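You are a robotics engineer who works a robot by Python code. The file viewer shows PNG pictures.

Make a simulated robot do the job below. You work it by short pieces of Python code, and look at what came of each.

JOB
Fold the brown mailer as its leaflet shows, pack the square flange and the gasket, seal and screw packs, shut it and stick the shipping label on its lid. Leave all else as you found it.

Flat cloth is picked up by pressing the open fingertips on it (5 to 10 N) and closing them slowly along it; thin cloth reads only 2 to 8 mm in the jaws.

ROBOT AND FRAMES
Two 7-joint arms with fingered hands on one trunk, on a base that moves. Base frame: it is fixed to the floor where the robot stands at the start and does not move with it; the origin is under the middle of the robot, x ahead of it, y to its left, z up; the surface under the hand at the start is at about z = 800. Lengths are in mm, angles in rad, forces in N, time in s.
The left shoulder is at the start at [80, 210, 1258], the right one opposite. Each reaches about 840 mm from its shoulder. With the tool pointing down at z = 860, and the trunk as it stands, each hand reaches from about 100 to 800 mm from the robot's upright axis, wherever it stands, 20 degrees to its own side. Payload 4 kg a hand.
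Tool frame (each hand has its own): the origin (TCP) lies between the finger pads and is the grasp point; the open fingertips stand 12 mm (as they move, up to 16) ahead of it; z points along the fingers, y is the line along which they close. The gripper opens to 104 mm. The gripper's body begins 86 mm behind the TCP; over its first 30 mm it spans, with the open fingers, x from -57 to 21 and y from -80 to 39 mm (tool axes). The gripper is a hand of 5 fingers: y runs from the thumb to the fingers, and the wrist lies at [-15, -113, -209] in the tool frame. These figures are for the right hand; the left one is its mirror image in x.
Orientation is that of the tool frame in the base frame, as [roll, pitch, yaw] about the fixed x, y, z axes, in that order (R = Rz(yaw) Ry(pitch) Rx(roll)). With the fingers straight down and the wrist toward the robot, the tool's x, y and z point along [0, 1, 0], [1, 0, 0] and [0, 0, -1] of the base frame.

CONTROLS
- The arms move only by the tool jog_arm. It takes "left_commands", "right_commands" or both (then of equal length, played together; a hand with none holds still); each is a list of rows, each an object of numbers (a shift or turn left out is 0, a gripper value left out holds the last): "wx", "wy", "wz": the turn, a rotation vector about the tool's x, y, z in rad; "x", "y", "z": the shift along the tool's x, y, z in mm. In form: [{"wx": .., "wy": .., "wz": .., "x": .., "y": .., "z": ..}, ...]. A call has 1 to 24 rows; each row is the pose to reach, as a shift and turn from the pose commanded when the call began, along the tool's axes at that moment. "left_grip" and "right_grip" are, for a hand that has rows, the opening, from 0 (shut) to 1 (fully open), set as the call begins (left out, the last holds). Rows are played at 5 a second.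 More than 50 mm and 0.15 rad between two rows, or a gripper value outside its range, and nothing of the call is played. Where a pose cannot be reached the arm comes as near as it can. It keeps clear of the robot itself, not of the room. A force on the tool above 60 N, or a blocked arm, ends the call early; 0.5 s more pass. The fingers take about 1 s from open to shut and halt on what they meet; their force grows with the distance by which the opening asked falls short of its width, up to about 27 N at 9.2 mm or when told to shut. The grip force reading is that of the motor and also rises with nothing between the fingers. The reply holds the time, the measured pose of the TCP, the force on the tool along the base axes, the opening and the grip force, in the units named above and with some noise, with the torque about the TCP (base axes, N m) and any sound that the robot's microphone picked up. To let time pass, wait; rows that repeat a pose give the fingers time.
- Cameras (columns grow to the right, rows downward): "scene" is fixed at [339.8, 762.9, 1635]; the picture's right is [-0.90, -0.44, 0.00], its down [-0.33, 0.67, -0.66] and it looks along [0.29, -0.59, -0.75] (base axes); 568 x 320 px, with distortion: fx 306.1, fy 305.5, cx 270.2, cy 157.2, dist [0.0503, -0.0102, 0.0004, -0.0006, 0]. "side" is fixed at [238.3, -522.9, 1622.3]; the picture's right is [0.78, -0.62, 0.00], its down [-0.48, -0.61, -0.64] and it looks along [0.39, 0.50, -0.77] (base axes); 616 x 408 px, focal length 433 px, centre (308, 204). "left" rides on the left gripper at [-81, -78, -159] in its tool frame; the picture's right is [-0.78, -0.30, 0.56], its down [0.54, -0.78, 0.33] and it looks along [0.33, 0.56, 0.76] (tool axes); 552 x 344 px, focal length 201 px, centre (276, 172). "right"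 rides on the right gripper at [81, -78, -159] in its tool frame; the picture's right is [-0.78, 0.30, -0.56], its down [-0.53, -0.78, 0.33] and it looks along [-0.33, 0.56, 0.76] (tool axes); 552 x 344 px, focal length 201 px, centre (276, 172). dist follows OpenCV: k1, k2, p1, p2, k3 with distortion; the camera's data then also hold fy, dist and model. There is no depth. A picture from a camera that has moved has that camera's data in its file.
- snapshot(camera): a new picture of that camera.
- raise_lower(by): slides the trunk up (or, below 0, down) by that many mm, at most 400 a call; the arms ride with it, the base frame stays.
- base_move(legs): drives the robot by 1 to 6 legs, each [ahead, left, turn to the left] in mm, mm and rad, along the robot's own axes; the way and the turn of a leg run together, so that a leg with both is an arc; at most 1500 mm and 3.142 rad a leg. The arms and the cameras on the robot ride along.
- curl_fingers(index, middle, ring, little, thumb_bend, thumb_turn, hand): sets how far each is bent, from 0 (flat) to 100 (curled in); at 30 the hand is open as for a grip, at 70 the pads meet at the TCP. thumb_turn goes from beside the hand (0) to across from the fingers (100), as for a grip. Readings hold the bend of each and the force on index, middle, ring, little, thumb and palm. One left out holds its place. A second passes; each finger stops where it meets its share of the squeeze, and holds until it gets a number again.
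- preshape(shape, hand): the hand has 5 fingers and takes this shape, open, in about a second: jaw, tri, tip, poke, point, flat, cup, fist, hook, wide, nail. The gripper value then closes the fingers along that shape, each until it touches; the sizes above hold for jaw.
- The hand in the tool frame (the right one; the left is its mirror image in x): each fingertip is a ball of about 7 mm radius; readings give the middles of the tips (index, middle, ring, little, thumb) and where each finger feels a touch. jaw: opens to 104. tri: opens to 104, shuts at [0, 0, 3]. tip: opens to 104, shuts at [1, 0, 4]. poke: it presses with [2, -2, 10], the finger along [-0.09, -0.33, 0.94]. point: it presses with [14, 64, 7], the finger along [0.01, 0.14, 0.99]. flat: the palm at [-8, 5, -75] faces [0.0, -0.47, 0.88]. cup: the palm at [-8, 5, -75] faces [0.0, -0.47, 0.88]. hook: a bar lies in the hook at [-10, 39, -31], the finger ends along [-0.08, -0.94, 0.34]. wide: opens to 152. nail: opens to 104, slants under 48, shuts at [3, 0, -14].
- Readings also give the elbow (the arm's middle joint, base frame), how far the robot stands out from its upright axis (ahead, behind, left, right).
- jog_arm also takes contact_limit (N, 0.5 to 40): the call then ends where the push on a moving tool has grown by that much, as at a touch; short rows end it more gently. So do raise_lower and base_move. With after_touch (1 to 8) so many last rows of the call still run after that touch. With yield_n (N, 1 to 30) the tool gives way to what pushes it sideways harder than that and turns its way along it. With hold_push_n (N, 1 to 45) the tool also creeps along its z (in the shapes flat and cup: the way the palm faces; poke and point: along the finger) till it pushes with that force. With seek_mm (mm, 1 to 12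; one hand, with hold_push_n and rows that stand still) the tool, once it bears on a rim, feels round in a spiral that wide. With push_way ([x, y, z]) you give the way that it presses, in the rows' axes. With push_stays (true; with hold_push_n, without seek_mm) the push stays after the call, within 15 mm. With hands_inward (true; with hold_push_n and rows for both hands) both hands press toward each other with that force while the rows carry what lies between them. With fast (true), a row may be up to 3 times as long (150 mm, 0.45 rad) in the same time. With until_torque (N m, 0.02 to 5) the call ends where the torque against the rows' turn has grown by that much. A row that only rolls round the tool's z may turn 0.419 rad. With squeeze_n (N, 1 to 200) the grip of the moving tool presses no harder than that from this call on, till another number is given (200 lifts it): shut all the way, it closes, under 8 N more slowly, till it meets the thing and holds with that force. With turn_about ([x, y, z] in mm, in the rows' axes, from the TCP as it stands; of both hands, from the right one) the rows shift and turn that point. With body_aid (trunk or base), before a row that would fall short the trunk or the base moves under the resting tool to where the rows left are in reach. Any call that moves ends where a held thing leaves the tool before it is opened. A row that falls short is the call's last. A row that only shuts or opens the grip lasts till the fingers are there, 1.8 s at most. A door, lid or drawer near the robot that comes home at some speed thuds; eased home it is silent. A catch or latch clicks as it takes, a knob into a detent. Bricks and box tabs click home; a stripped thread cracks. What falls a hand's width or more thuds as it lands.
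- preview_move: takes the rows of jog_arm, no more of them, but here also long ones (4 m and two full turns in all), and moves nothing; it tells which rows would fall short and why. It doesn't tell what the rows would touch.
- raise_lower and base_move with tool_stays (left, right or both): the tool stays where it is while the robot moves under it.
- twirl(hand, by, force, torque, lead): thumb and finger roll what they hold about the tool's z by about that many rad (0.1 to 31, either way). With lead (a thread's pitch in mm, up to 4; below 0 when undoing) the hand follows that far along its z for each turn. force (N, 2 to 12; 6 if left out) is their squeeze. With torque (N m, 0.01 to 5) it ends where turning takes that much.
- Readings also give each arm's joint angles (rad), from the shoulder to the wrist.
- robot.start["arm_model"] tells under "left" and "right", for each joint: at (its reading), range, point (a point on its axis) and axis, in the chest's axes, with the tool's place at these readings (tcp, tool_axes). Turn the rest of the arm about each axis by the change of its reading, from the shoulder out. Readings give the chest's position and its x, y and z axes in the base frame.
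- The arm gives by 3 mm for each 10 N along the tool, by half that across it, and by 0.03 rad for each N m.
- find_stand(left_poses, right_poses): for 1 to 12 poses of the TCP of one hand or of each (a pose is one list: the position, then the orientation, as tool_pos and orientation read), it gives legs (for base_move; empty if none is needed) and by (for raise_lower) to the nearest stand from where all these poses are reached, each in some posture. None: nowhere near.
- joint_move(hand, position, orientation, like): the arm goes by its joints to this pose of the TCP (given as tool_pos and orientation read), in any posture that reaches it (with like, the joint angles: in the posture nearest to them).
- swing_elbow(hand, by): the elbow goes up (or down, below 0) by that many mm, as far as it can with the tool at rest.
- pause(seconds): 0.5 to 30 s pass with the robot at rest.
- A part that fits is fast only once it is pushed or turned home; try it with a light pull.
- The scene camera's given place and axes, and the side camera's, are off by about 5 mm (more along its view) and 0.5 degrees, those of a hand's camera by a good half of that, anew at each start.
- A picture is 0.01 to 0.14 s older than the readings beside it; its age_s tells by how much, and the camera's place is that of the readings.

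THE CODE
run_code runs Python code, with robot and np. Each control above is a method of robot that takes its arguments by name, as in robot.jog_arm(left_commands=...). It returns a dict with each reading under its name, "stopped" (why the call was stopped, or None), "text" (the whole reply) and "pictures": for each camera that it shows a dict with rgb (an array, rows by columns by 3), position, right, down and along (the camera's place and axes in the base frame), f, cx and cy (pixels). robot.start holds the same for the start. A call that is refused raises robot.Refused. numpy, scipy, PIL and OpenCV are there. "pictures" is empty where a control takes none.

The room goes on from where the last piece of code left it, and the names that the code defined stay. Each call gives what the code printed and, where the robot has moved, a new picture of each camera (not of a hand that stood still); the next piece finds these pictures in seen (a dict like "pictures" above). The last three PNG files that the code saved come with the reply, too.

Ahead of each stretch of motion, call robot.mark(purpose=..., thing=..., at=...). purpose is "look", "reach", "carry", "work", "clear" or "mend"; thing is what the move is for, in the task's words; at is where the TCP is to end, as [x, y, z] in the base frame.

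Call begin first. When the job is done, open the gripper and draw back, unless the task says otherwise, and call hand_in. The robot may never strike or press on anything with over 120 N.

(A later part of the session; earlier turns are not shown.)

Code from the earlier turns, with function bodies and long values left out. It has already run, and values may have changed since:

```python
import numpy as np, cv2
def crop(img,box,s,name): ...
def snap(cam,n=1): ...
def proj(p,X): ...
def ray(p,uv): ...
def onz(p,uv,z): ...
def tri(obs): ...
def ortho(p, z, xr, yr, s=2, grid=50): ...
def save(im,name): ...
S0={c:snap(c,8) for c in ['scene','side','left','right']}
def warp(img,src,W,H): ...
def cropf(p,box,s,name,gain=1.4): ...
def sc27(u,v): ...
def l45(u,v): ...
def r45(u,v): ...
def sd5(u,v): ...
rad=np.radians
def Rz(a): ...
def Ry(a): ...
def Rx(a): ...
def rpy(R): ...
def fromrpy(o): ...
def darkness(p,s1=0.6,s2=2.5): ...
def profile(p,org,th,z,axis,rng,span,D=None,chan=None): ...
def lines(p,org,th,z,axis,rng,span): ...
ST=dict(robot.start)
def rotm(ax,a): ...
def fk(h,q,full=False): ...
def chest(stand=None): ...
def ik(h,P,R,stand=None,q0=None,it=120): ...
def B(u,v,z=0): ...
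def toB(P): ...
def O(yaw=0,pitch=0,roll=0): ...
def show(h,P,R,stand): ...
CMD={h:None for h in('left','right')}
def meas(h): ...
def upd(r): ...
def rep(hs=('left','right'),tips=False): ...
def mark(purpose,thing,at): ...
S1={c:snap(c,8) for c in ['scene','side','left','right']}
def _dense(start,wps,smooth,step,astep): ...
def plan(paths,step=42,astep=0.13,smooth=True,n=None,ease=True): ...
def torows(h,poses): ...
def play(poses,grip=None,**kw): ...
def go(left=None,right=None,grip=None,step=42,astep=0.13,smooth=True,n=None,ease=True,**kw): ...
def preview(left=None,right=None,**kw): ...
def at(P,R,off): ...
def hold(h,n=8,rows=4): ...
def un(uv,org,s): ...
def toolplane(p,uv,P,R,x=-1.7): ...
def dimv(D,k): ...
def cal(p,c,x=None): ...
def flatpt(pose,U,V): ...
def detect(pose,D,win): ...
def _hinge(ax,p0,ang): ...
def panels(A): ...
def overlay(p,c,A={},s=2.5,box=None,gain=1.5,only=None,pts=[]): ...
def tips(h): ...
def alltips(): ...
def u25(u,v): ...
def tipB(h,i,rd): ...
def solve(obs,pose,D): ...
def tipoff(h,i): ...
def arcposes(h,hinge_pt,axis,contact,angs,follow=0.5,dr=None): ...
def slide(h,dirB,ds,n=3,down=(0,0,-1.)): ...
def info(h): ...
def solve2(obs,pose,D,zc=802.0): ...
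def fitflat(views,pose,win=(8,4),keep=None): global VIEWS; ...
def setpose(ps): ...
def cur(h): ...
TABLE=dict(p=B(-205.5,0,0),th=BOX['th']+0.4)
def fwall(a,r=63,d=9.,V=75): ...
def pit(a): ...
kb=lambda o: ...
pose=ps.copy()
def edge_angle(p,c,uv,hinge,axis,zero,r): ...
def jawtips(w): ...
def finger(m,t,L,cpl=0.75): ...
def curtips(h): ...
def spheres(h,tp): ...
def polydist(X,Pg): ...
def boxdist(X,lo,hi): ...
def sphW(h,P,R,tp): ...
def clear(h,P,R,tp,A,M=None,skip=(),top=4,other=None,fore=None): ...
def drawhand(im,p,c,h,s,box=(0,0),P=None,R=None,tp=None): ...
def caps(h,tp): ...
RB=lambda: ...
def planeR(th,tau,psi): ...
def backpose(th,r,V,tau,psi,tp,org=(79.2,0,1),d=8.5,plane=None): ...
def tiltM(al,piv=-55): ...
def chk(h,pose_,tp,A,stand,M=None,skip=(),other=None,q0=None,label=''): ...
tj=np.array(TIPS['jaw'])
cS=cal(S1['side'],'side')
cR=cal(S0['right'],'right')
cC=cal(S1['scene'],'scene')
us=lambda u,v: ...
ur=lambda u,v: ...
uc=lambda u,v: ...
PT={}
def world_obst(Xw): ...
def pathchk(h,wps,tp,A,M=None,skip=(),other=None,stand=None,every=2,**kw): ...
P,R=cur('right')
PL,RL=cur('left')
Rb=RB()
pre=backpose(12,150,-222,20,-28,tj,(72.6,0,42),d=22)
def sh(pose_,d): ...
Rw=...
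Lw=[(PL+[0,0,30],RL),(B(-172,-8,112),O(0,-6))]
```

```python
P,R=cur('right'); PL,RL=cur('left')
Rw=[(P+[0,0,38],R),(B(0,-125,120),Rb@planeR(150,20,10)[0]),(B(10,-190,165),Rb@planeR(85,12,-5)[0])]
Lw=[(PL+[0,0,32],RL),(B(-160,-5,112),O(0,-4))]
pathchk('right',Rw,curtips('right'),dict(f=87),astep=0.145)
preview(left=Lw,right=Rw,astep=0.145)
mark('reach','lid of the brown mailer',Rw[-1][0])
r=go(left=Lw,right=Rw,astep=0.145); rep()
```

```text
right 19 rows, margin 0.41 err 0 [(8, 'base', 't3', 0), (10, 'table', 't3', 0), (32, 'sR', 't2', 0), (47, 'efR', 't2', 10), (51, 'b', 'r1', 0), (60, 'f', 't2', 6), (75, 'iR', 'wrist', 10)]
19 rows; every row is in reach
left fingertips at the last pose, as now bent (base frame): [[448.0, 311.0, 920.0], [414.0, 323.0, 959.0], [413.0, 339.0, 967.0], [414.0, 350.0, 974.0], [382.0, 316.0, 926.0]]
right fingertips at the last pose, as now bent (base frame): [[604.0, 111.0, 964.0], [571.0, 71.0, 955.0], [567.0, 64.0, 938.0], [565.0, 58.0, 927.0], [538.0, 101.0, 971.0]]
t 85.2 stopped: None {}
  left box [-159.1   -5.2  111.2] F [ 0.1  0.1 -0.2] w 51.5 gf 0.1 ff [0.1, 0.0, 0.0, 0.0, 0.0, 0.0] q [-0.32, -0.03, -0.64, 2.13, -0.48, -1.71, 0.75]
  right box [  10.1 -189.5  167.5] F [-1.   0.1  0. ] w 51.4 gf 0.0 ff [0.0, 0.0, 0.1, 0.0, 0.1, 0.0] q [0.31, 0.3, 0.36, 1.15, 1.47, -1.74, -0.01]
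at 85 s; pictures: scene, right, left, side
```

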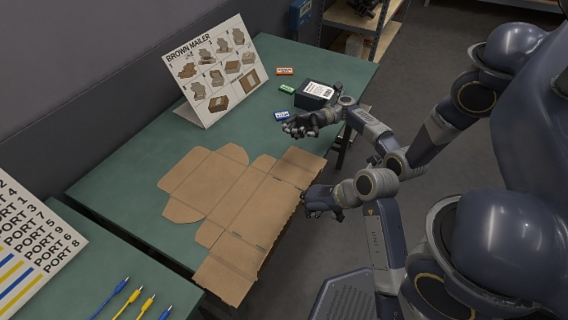

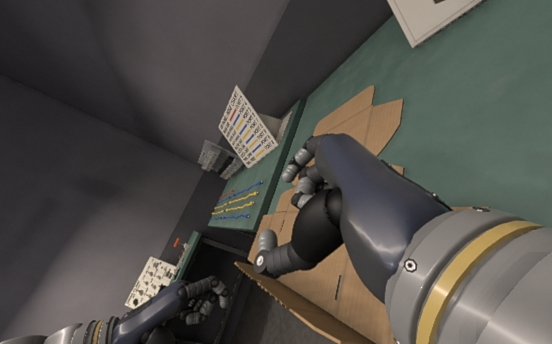

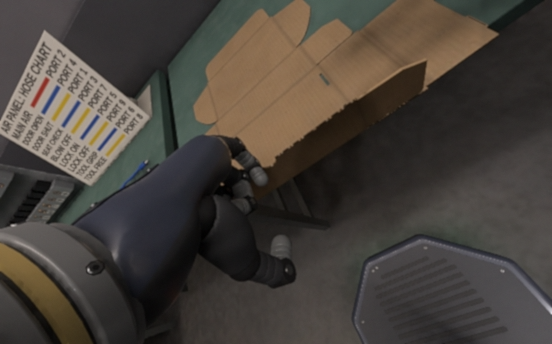

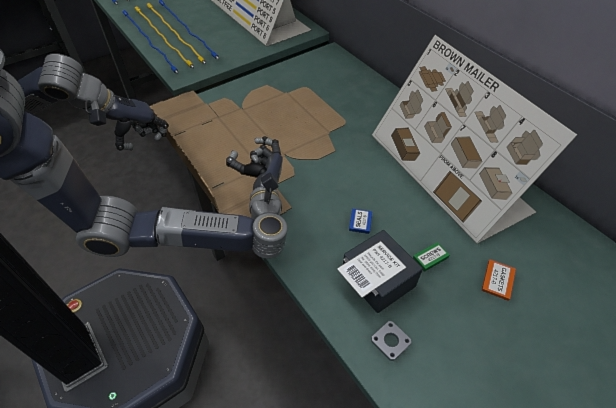

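```python
mark('reach','front wall of the brown mailer',B(-80,-5,111))
upd(robot.base_move(legs=[[80,0,0]]))
upd(robot.preshape(shape='jaw',hand='left')); upd(robot.preshape(shape='jaw',hand='right')); rep()
print(ST['robot x, y, heading'],ST['left_elbow'],ST['right_elbow'])
S={c:snap(c,3) for c in ['left','right','scene','side']}
ps,n,m=fitflat([(c,S[c]) for c in S],pose,keep=kb); print(np.round(ps,2).tolist(),n,m); pose=ps.copy(); setpose(pose); Rb=RB()
print(toB(TABLE['p']),TABLE['th'])
org=(tiltM(18)@[79.2,0,1,1])[:3]
pre=backpose(9,155,-202,8,-25,tj,org,d=20); ins=backpose(9,155,-146,10,-25,tj,org,d=18)
Rw=[(B(150,-205,140),Rb@planeR(50,10,-15)[0]),pre]
Lw=[(B(-82,-8,52),O(0,-5))]
pathchk('right',Rw,tj,dict(f=87),astep=0.145); pathchk('left',Lw,jawtips(40),dict(f=87))
for p_ in(pre,ins): chk('right',p_,tj,dict(f=87,b=-8,lid=-4),None,tiltM(18))
preview(left=Lw,right=Rw,astep=0.145)
save(overlay(S['left'],'left',dict(f=87),pts=alltips()),'a.png')
```

```text
t 88.8 stopped: None {}
  left box [-80.4  -1.8 110.8] F [-0.5  0.7  0.4] w 97.1 gf 0.1 ff [0.1, 0.1, 0.0, 0.0, 0.0, 0.1] q [-0.32, -0.03, -0.64, 2.13, -0.47, -1.71, 0.75]
  right box [  90.5 -187.1  166.9] F [0.3 0.5 0. ] w 98.0 gf 0.1 ff [0.0, 0.0, 0.1, 0.1, 0.0, 0.0] q [0.3, 0.29, 0.36, 1.16, 1.47, -1.74, -0.01]
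[191.0, 312.1, -0.042] [258.2, 539.2, 958.9] [330.2, 82.8, 962.7]
[573.97, 307.88, 802.05, -4.67] 109 0.3351477935952263
[-57.5   5.3   0. ] -3.0694672526861746
right 11 rows, margin 0.34 err 0 [(33, 'table', 'l3', 10), (39, 'dR', 'r3', 10), (51, 'holder', 'fore', 4), (54, 'ebR', 'l3', 8), (73, 'iR', 'palm', 6), (83, 'seals', 'palm', 10), (86, 'lid', 'r3', 10)]
left 2 rows, margin 0.42 err 0 [(17, 'f', 't3', 0), (36, 'base', 'm3', 1), (39, 'table', 'm3', 1), (85, 'efL', 'l3', 0), (103, 'sL', 'l3', 1), (104, 'efR', 'i3', 1), (112, 'sR', 'i3', 1)]
 right [ 224. -218.  105.] err 0/0 mg 0.56 [0.4, 0.5, 0.0, 0.9, 1.1, -1.4, 1.3] elb [384.  35. 990.] [(17, 'dR', 'r3'), (33, 'table', 'l3'), (50, 'ebR', 'l2'), (74, 'iR', 'palm')]
 right [ 223. -163.  106.] err 0/0 mg 0.63 [0.3, 0.5, 0.1, 1.0, 1.1, -1.4, 1.4] elb [374.  62. 981.] [(1, 'dR', 'i2'), (18, 'ebR', 'palm'), (24, 'lid', 'r3'), (34, 'table', 'l3')]
11 rows; every row is in reach
left fingertips at the last pose, as now bent (base frame): [[551.0, 296.0, 844.0], [552.0, 313.0, 843.0], [553.0, 329.0, 846.0], [553.0, 345.0, 866.0], [434.0, 311.0, 857.0]]
right fingertips at the last pose, as now bent (base frame): [[799.0, 79.0, 852.0], [786.0, 88.0, 847.0], [770.0, 93.0, 844.0], [746.0, 84.0, 841.0], [767.0, 68.0, 965.0]]
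at 91 s; pictures: scene, right, left, side, a.png
```

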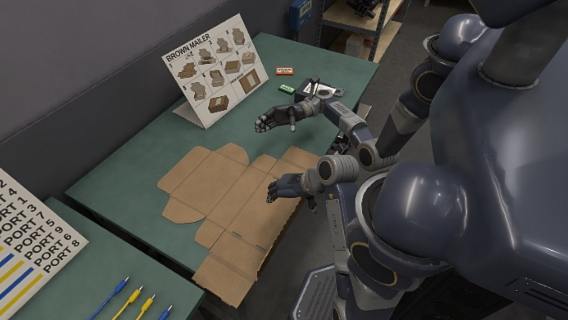

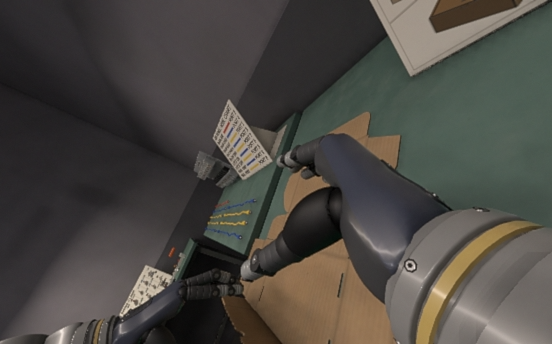

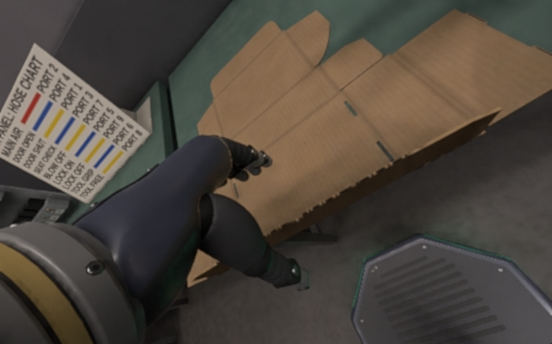

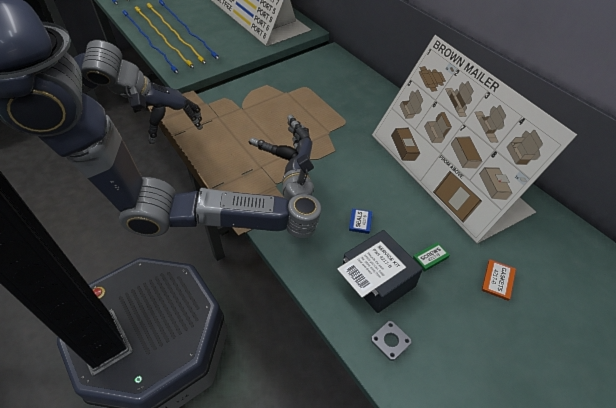

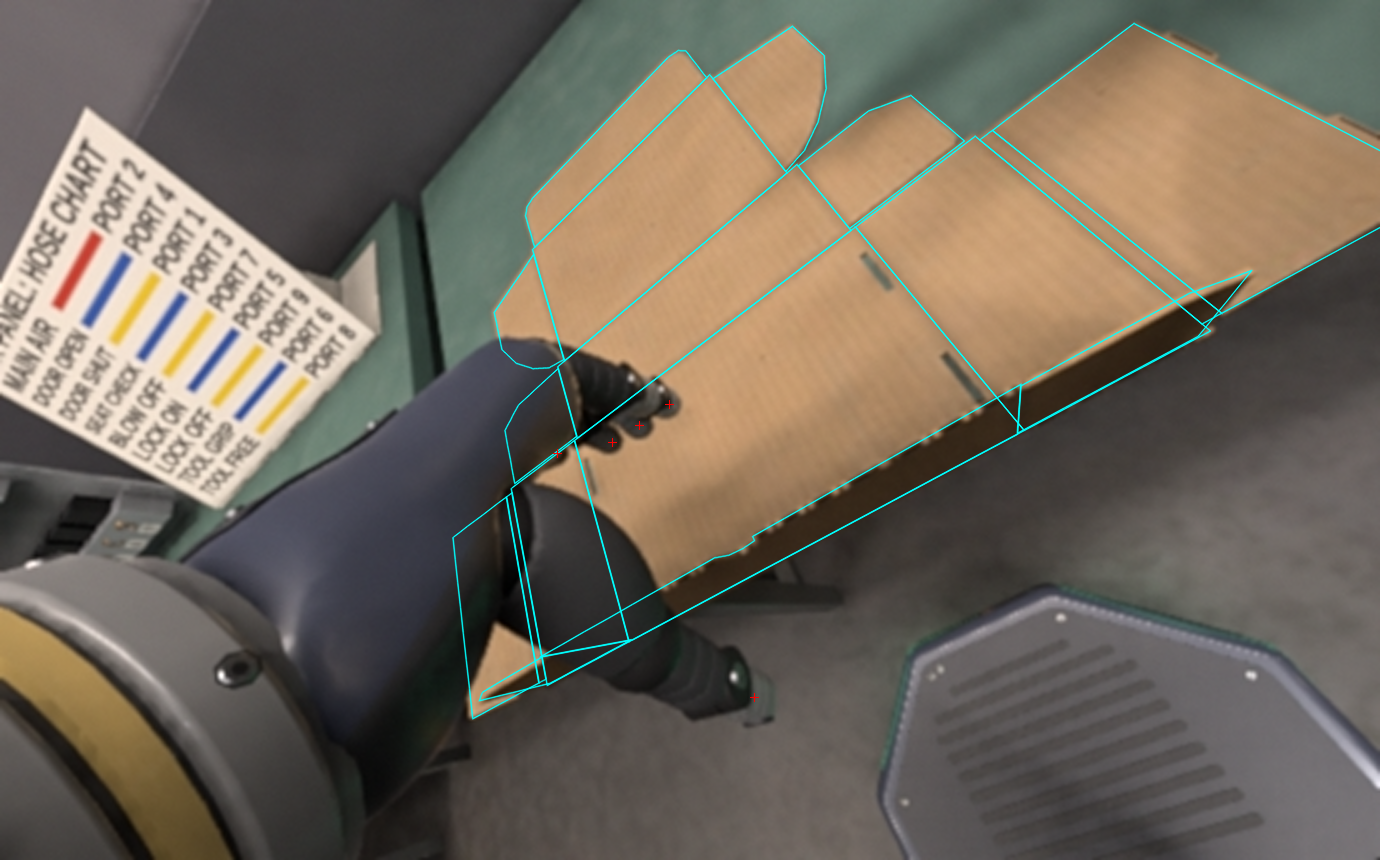

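```python
Lw=[(B(-82,-6,80),O(0,-4)),(B(-83,-8,53),O(0,-4))]
mark('reach','front wall of the brown mailer',Lw[-1][0])
r=go(left=Lw,right=Rw,astep=0.145,grip=dict(left=0.25)); rep()
r=upd(robot.jog_arm(left_commands=[{}],left_grip=0.0)); rep(('left',),True); print(r.get('left_touch'))
```

```text
t 93.5 stopped: None {}
  left box [-81.7  -7.   54.2] F [0.4 0.5 0.1] w 26.1 gf 0.0 ff [0.0, 0.1, 0.0, 0.0, 0.1, 0.0] q [-0.31, -0.16, -0.61, 2.0, -0.52, -1.47, 0.8]
  right box [ 224.2 -216.4  105.6] F [ 0.1  0.2 -0.2] w 97.8 gf 0.0 ff [0.0, 0.0, 0.0, 0.0, 0.0, 0.0] q [0.32, 0.55, 0.29, 0.91, 0.99, -1.52, 1.3]
t 95.3 stopped: None {}
  left box [-81.7  -7.4  54.2] F [ 0.9 -0.7 -0.4] w 0.1 gf 27.3 ff [13.4, 5.9, 4.5, 0.7, 24.9, 0.0] q [-0.31, -0.16, -0.61, 2.0, -0.52, -1.47, 0.8]
    tips tool [[-7.1, 3.8, 4.3], [9.9, 3.8, 3.1], [27.8, 3.0, 1.6], [42.2, 0.6, -12.0], [-0.5, -8.7, 3.1]] 
    tips box [[-78.3, -14.5, 49.6], [-78.1, 2.5, 50.9], [-78.8, 20.4, 52.5], [-80.2, 34.8, 66.3], [-90.6, -7.8, 51.7]]
[[-7.3, 0.0, 5.1], [10.0, -0.1, 3.2], [28.3, -2.3, -0.1], [42.2, -4.2, -11.5], [0.1, -2.8, 1.9]]
at 95 s; pictures: scene, right, left, side
```

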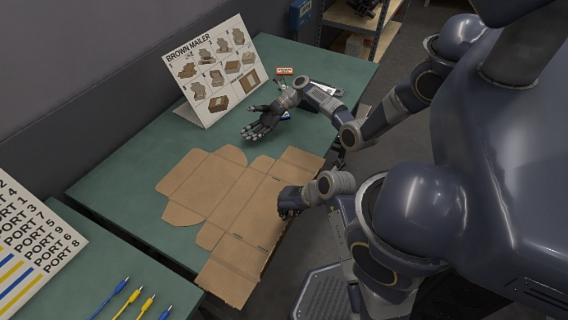

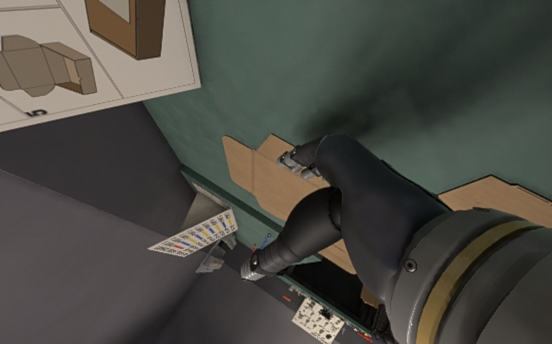

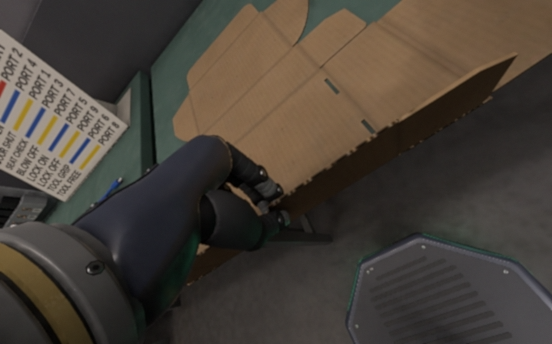

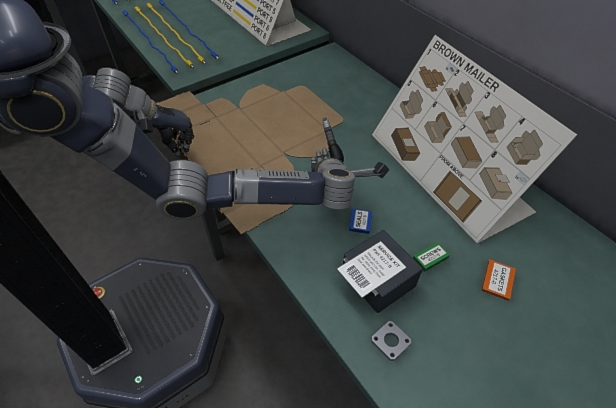

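```python
S={c:snap(c,3) for c in ['left','scene','side']}
ps,n,m=fitflat([(c,S[c]) for c in S],pose+[-2,0,0,2],keep=kb,win=(12,6,3)); print(np.round(ps,2).tolist(),n,m); pose=ps.copy(); setpose(pose); Rb=RB(); print(toB(TABLE['p']),toB(meas('left')[0]))
piv=toB(TABLE['p'])[0]
P,R=meas('left'); axw=Rz(TABLE['th'])@np.array([0,-1.,0]); Pp=TABLE['p']
def tiltpose(al,push):
    Rr=rotm(axw,rad(al)); return (Pp+Rr@(P-Pp)+Rr@np.array([0,0,-push]),Rr@R)
poses=[tiltpose(a,p_) for a,p_ in((1,2),(3,4),(6,5),(9,5),(12,5),(15,5),(17,5),(18,5),(18,5),(18,5))]
mark('work','brown mailer',poses[-1][0])
r=play({'left':poses}); info('left'); print(toB(meas('left')[0]))
def overlayM(p,c,A,M,**kw):
    global panels
    old=panels; panels=lambda A_: {n:(m_,Pg@M[:3,:3].T+M[:3,3]) for n,(m_,Pg) in old(A_).items()}
    try: return overlay(p,c,A,**kw)
    finally: panels=old
S={c:snap(c,3) for c in ['left','right','scene','side']}
M=tiltM(18,piv); A=dict(f=86,b=-8,lid=-4)
save(overlayM(S['left'],'left',A,M),'a.png'); save(overlayM(S['right'],'right',A,M),'b.png'); save(overlayM(S['scene'],'scene',A,M,s=5,box=(130,90,370,320)),'c.png')
```

```text
[571.48, 311.71, 802.05, -0.93] 107 0.3596947239352599
[-54.5   5.3   0. ] [-79.5  -5.8  54.2]
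  left thumb/index [-100.9   -5.2   37.4] [-89.1 -12.4  39.4] F [-2.5  2.5  7.5] ff [15.0, 5.8, 4.7, 0.3, 25.9, 0.0] touch [[-7.4, 1.0, 4.6], [10.0, -0.1, 3.7], [27.2, -1.6, 1.6], [41.4, -4.5, -12.2], [-0.6, -2.4, 1.4]]
[-93.2  -5.2  42.5]
at 101 s; pictures: scene, left, side, a.png, b.png, c.png
```

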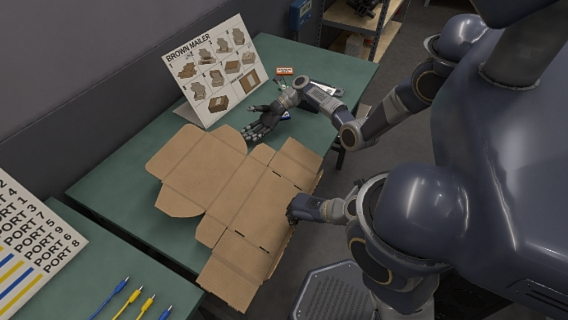

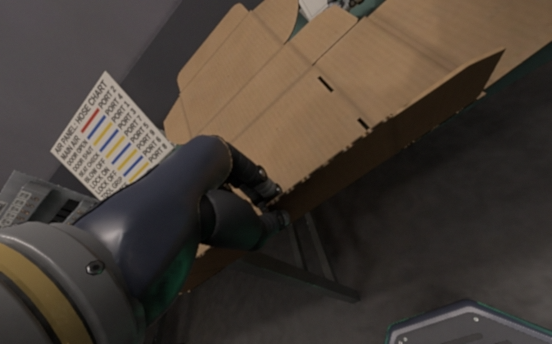

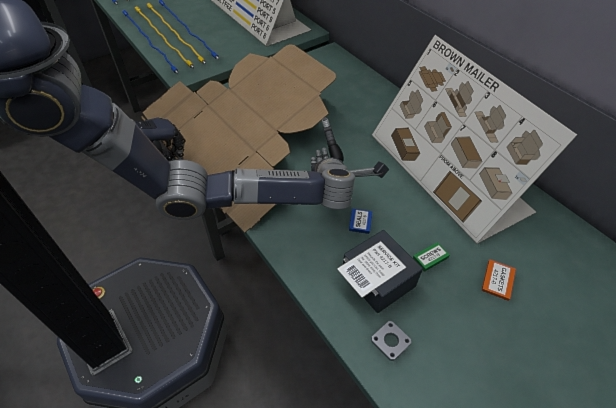

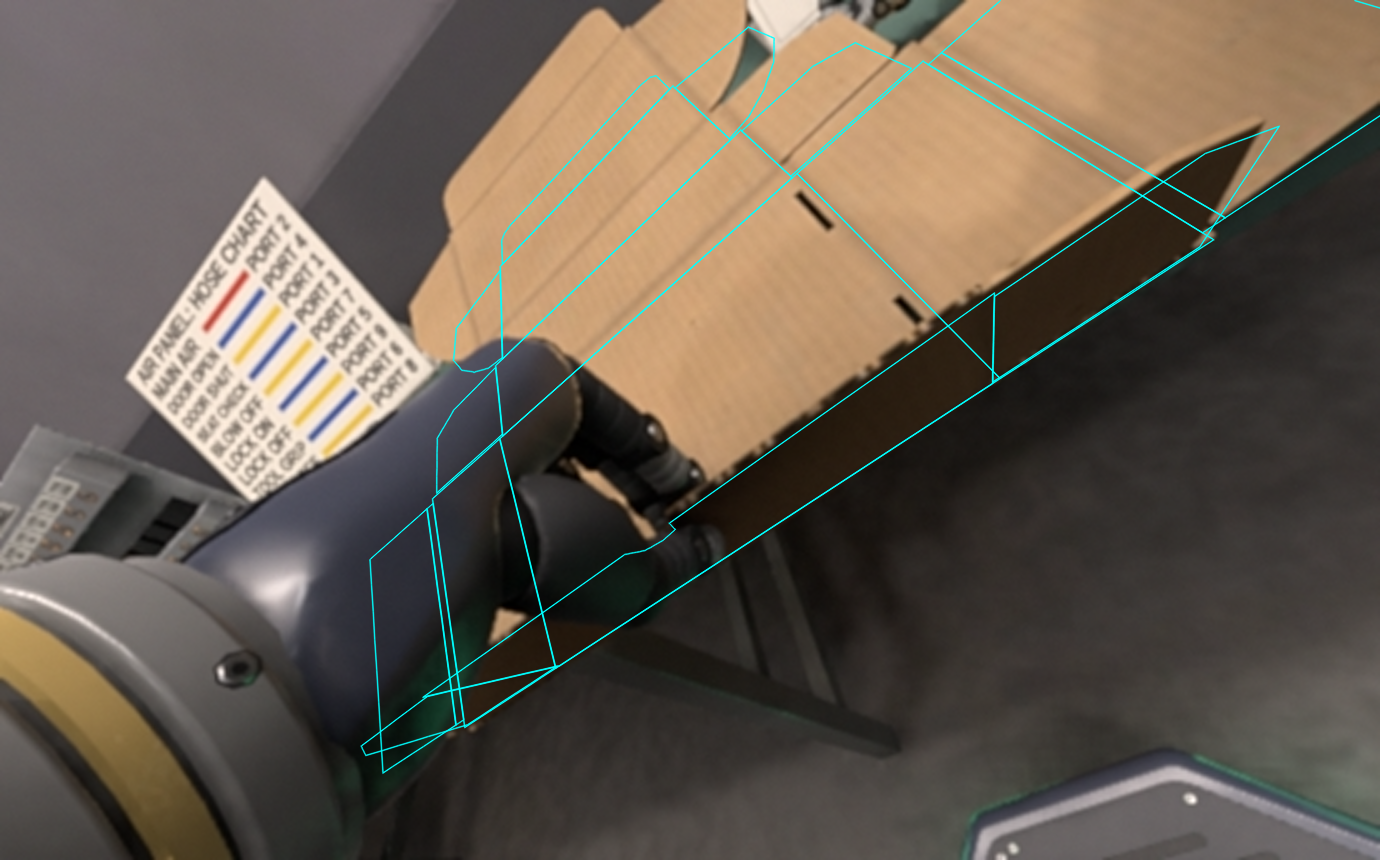

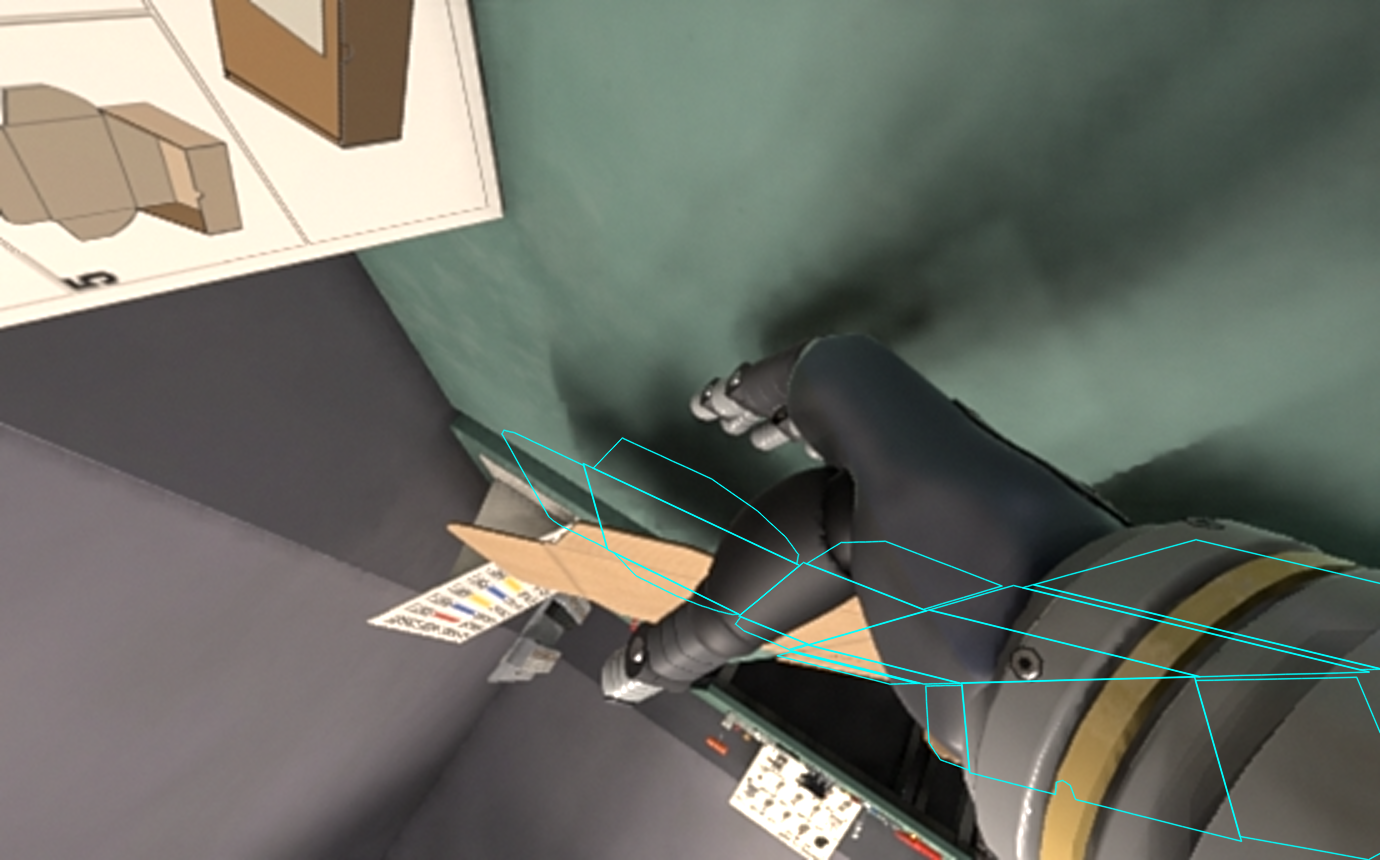

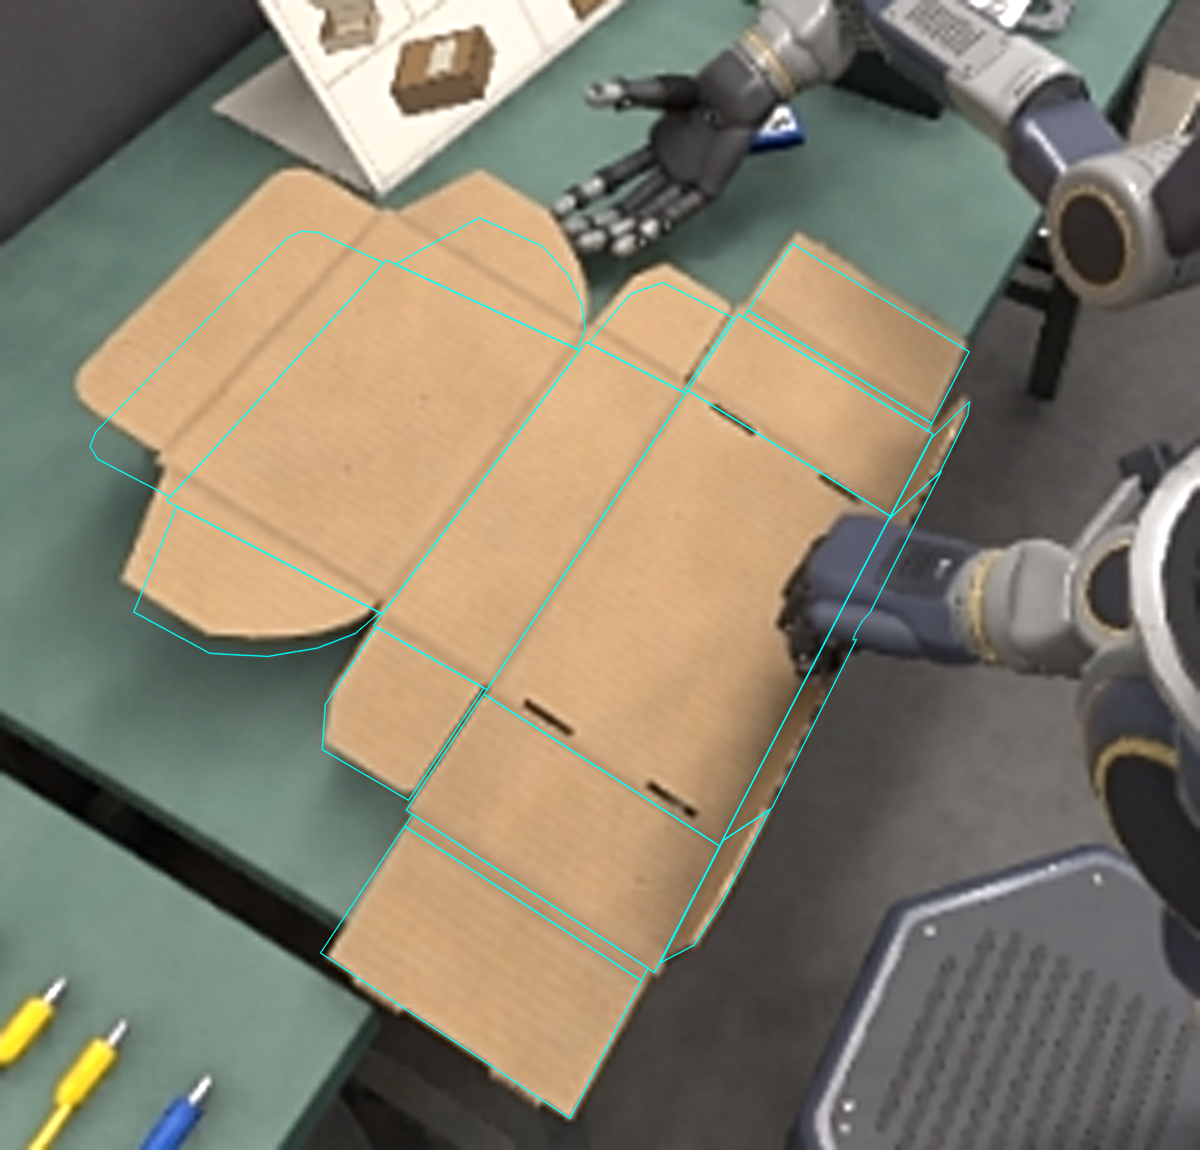

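```python
ins=backpose(13,160,-138,12,-22,tj,(79,0,8),d=8.5)
chk('right',ins,tj,dict(f=87),None,tiltM(19,piv)); chk('right',ins,tj,dict(f=87),None,tiltM(9.5,piv),skip=('i3','m3','r3'))
mark('reach','lid of the brown mailer',ins[0])
r=go(right=[ins],step=28); print(tips('right'))
poses=[tiltpose(a,p_) for a,p_ in((17,5),(14.5,5),(12,4.5),(10,3),(8.5,1),(8,0))]
mark('work','brown mailer',poses[-1][0])
P1,R1=tiltpose(18,5); CMD['left']=(P1,R1)
r=play({'left':poses}); info('left'); info('right')
S={c:snap(c,3) for c in ['left','right','scene','side']}
M=tiltM(9,piv); A=dict(f=86)
save(overlayM(S['right'],'right',A,M),'b.png'); save(overlayM(S['scene'],'scene',A,M,s=5,box=(130,90,370,320)),'c.png')
```

```text
right [ 228. -157.   92.] err 0/0 mg 0.62 [0.3, 0.6, 0.1, 0.7, 1.2, -1.4, 1.1] elb [409.  58. 999.] [(18, 'table', 'l3'), (20, 'dR', 't1'), (34, 'ebR', 'palm'), (56, 'lid', 'r3')]
 right [ 228. -157.   92.] err 0/0 mg 0.62 [0.3, 0.6, 0.1, 0.7, 1.2, -1.4, 1.1] elb [409.  58. 999.] [(0, 'dR', 'i1'), (18, 'table', 'l3'), (22, 'ebR', 'palm'), (30, 'lid', 'l3')]
[[ 250.4 -145.2   40.4]
 [ 236.3 -137.2   34.1]
 [ 220.4 -135.7   30.3]
 [ 198.  -146.9   24. ]
 [ 210.9 -167.1  148.9]]
  left thumb/index [-93.6  -6.4  45.9] [-81.6 -12.5  45.7] F [-1.1  0.1  0.7] ff [15.7, 4.5, 4.9, 0.0, 24.7, 0.0] touch [[-7.5, 1.2, 4.5], [9.9, -2.5, 3.6], [27.5, -1.9, 0.3], None, [-0.6, -2.8, 1.4]]
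  right thumb/index [ 210.4 -168.4  147.5] [ 251.4 -146.6   37.3] F [-0.7 -0.3 -0.9] ff [0.5, 0.0, 0.1, 0.0, 0.1, 0.0] touch [[7.3, 39.1, -29.9], None, None, None, None]
at 105 s; pictures: scene, right, left, side, b.png, c.png
```

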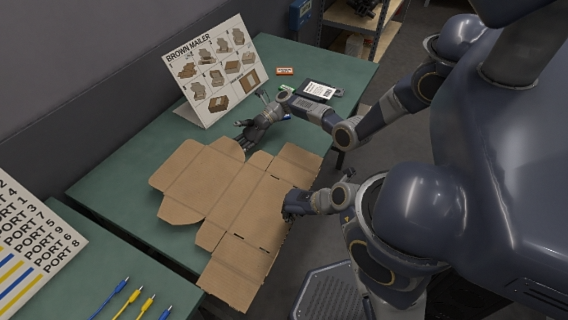

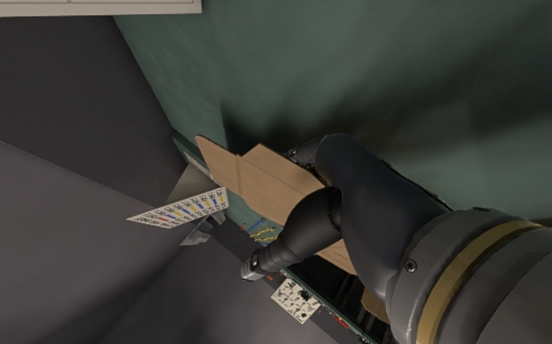

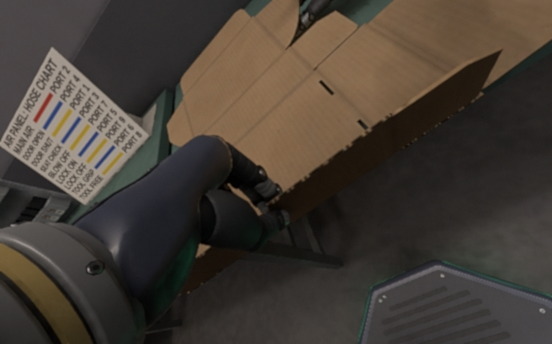

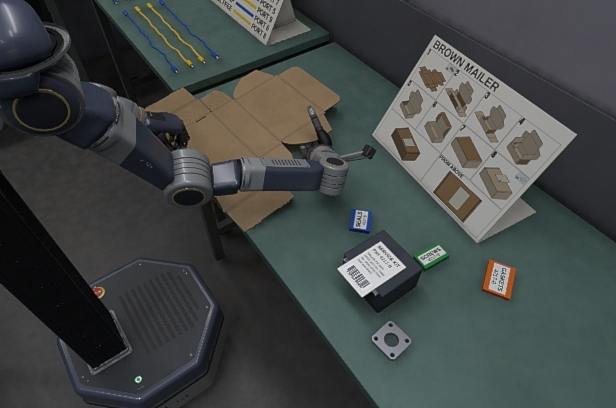

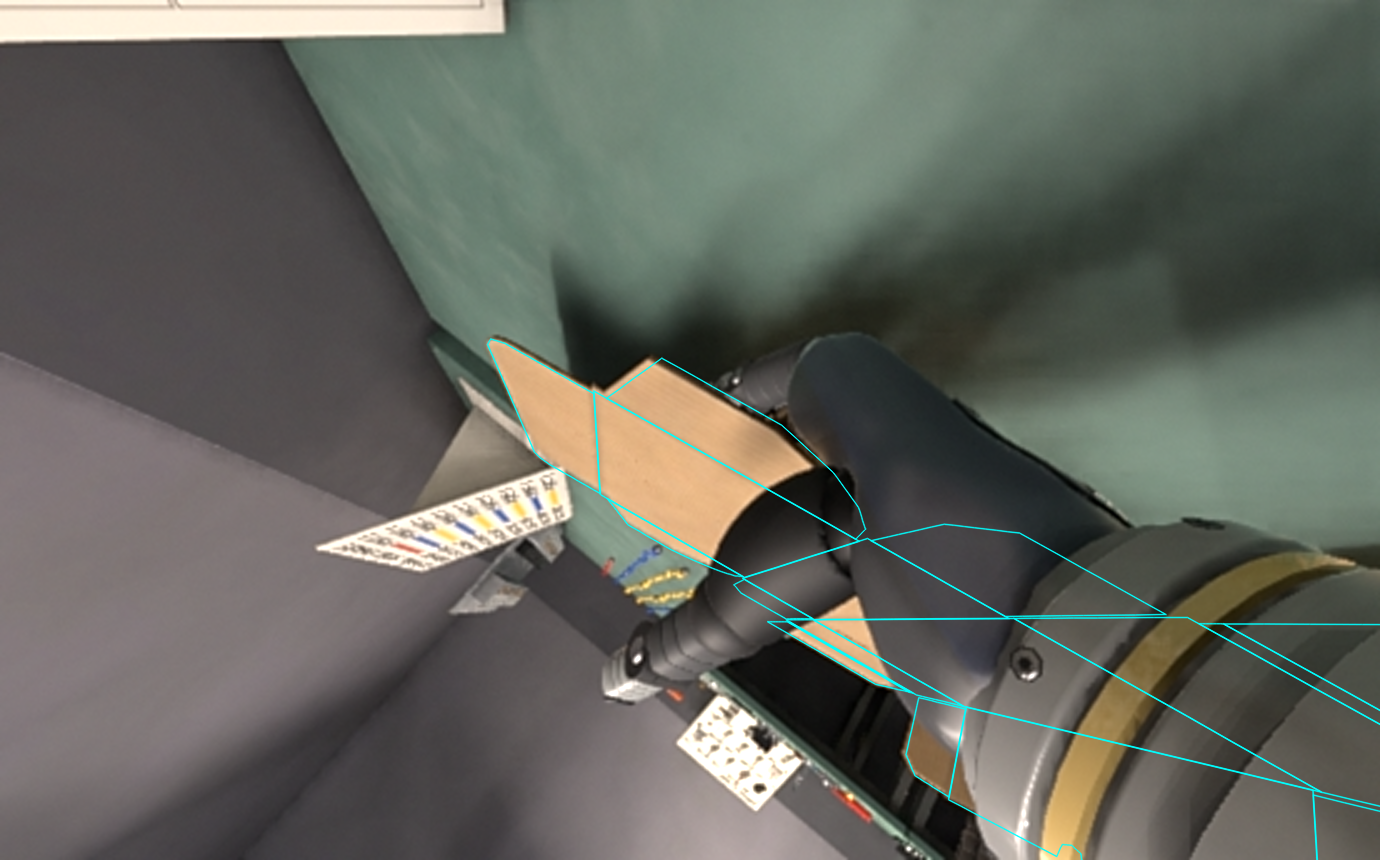

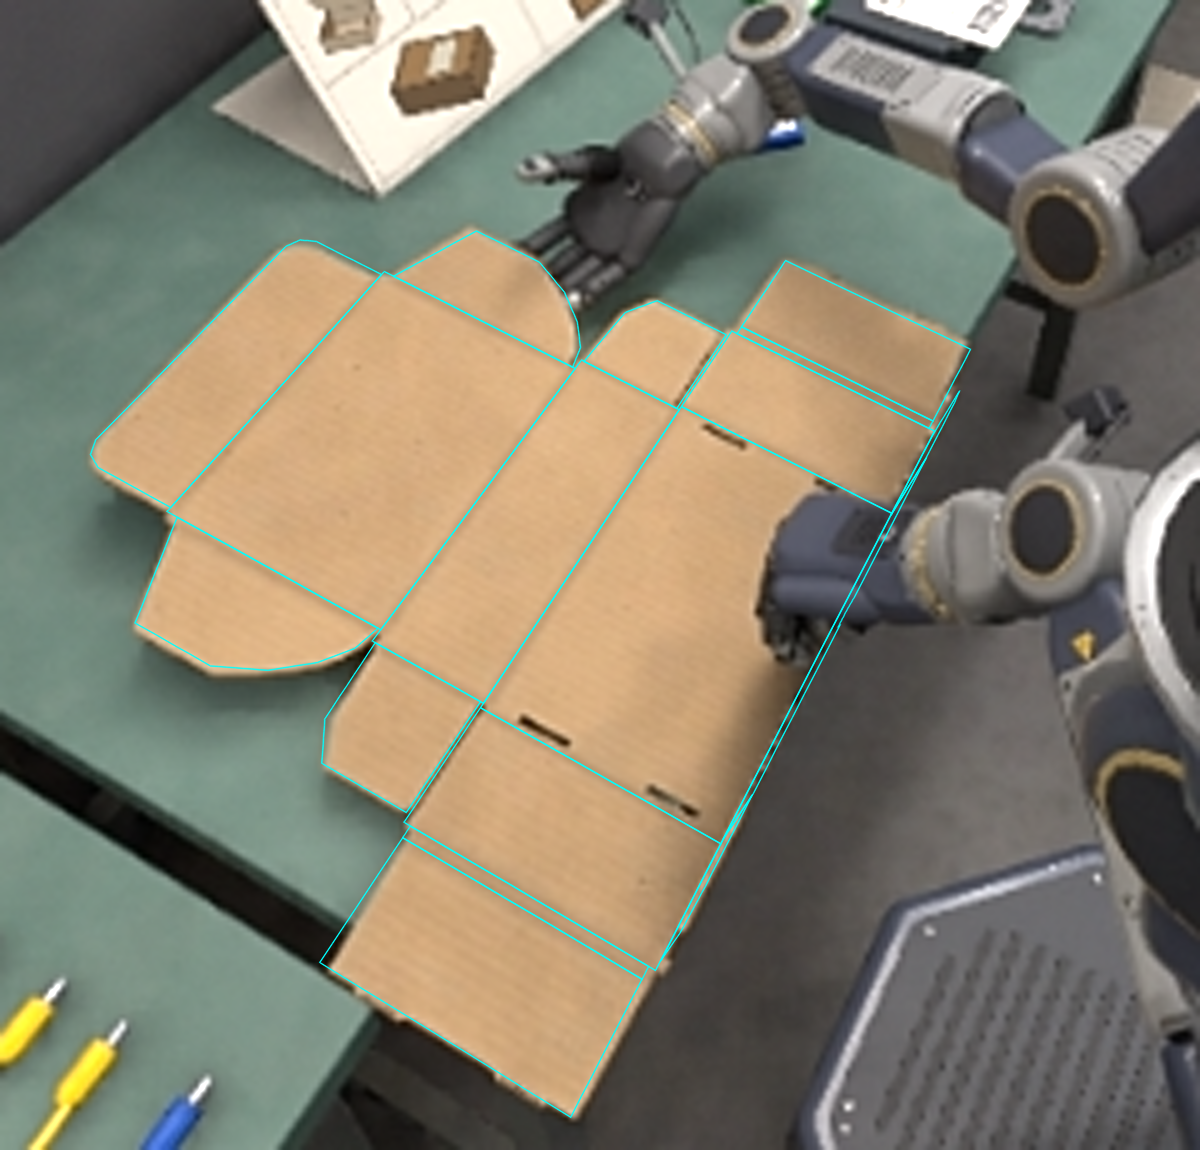

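```python
Lh=at(B(-10,-5,12),O(0,5),tj[1]*[-1,1,1])
P,R=meas('left')
poses=[(P,R),(P,R)]+plan({'left':[(P+Rb@np.array([6,0,-10]),R),at(B(-12,-5,22),O(0,5),tj[1]*[-1,1,1]),Lh]},step=11)['left']
mark('work','hold the brown mailer down',Lh[0])
r=play({'left':poses},grip=dict(left=1.0)); info('left')
r=hold('left',24,7); info('left'); info('right'); print(tips('left'))
S={c:snap(c,3) for c in ['left','right','scene','side']}
kbase=lambda o: (o[1]=='U' and o[2]=='a' and o[3]>0) or (o[1]=='V' and abs(o[4])<79)
ps,n,m=fitflat([(c,S[c]) for c in S],pose,keep=kbase); print(np.round(ps,2).tolist(),n,m); pose=ps.copy(); setpose(pose); Rb=RB()
A=dict(f=86,b=14,lid=3)
save(overlay(S['left'],'left',A),'a.png'); save(overlay(S['scene'],'scene',A,s=5,box=(130,90,370,320)),'c.png')
```

```text
left thumb/index [-127.2  -15.2    6. ] [-10.9 -20.4  15.1] F [-1.6 -0.   4.7] ff [0.1, 4.8, 0.0, 0.0, 0.1, 0.1] touch [None, [7.7, 61.4, 11.3], None, None, None]
  left thumb/index [-125.2  -15.8   -5.1] [ -9.5 -20.6   9.5] F [-6.2  1.3 17. ] ff [0.0, 23.4, 0.0, 0.1, 0.0, 0.1] touch [None, [9.0, 60.8, 11.4], None, None, None]
  right thumb/index [ 209.5 -167.   150.6] [ 248.7 -146.4   52.2] F [ 0.6  0.1 -1.6] ff [1.8, 0.1, 0.0, 0.0, 0.1, 0.0] touch [[5.4, 42.1, 7.0], None, None, None, None]
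[[  -9.5  -20.6    9.5]
 [  -9.9   -3.8    9.4]
 [  -8.9   13.3   13.1]
 [ -13.7   28.3   31.9]
 [-125.2  -15.8   -5.1]]
[571.46, 311.65, 802.05, -0.39] 38 0.35565230926651537
at 110 s; pictures: scene, left, side, a.png, c.png
```

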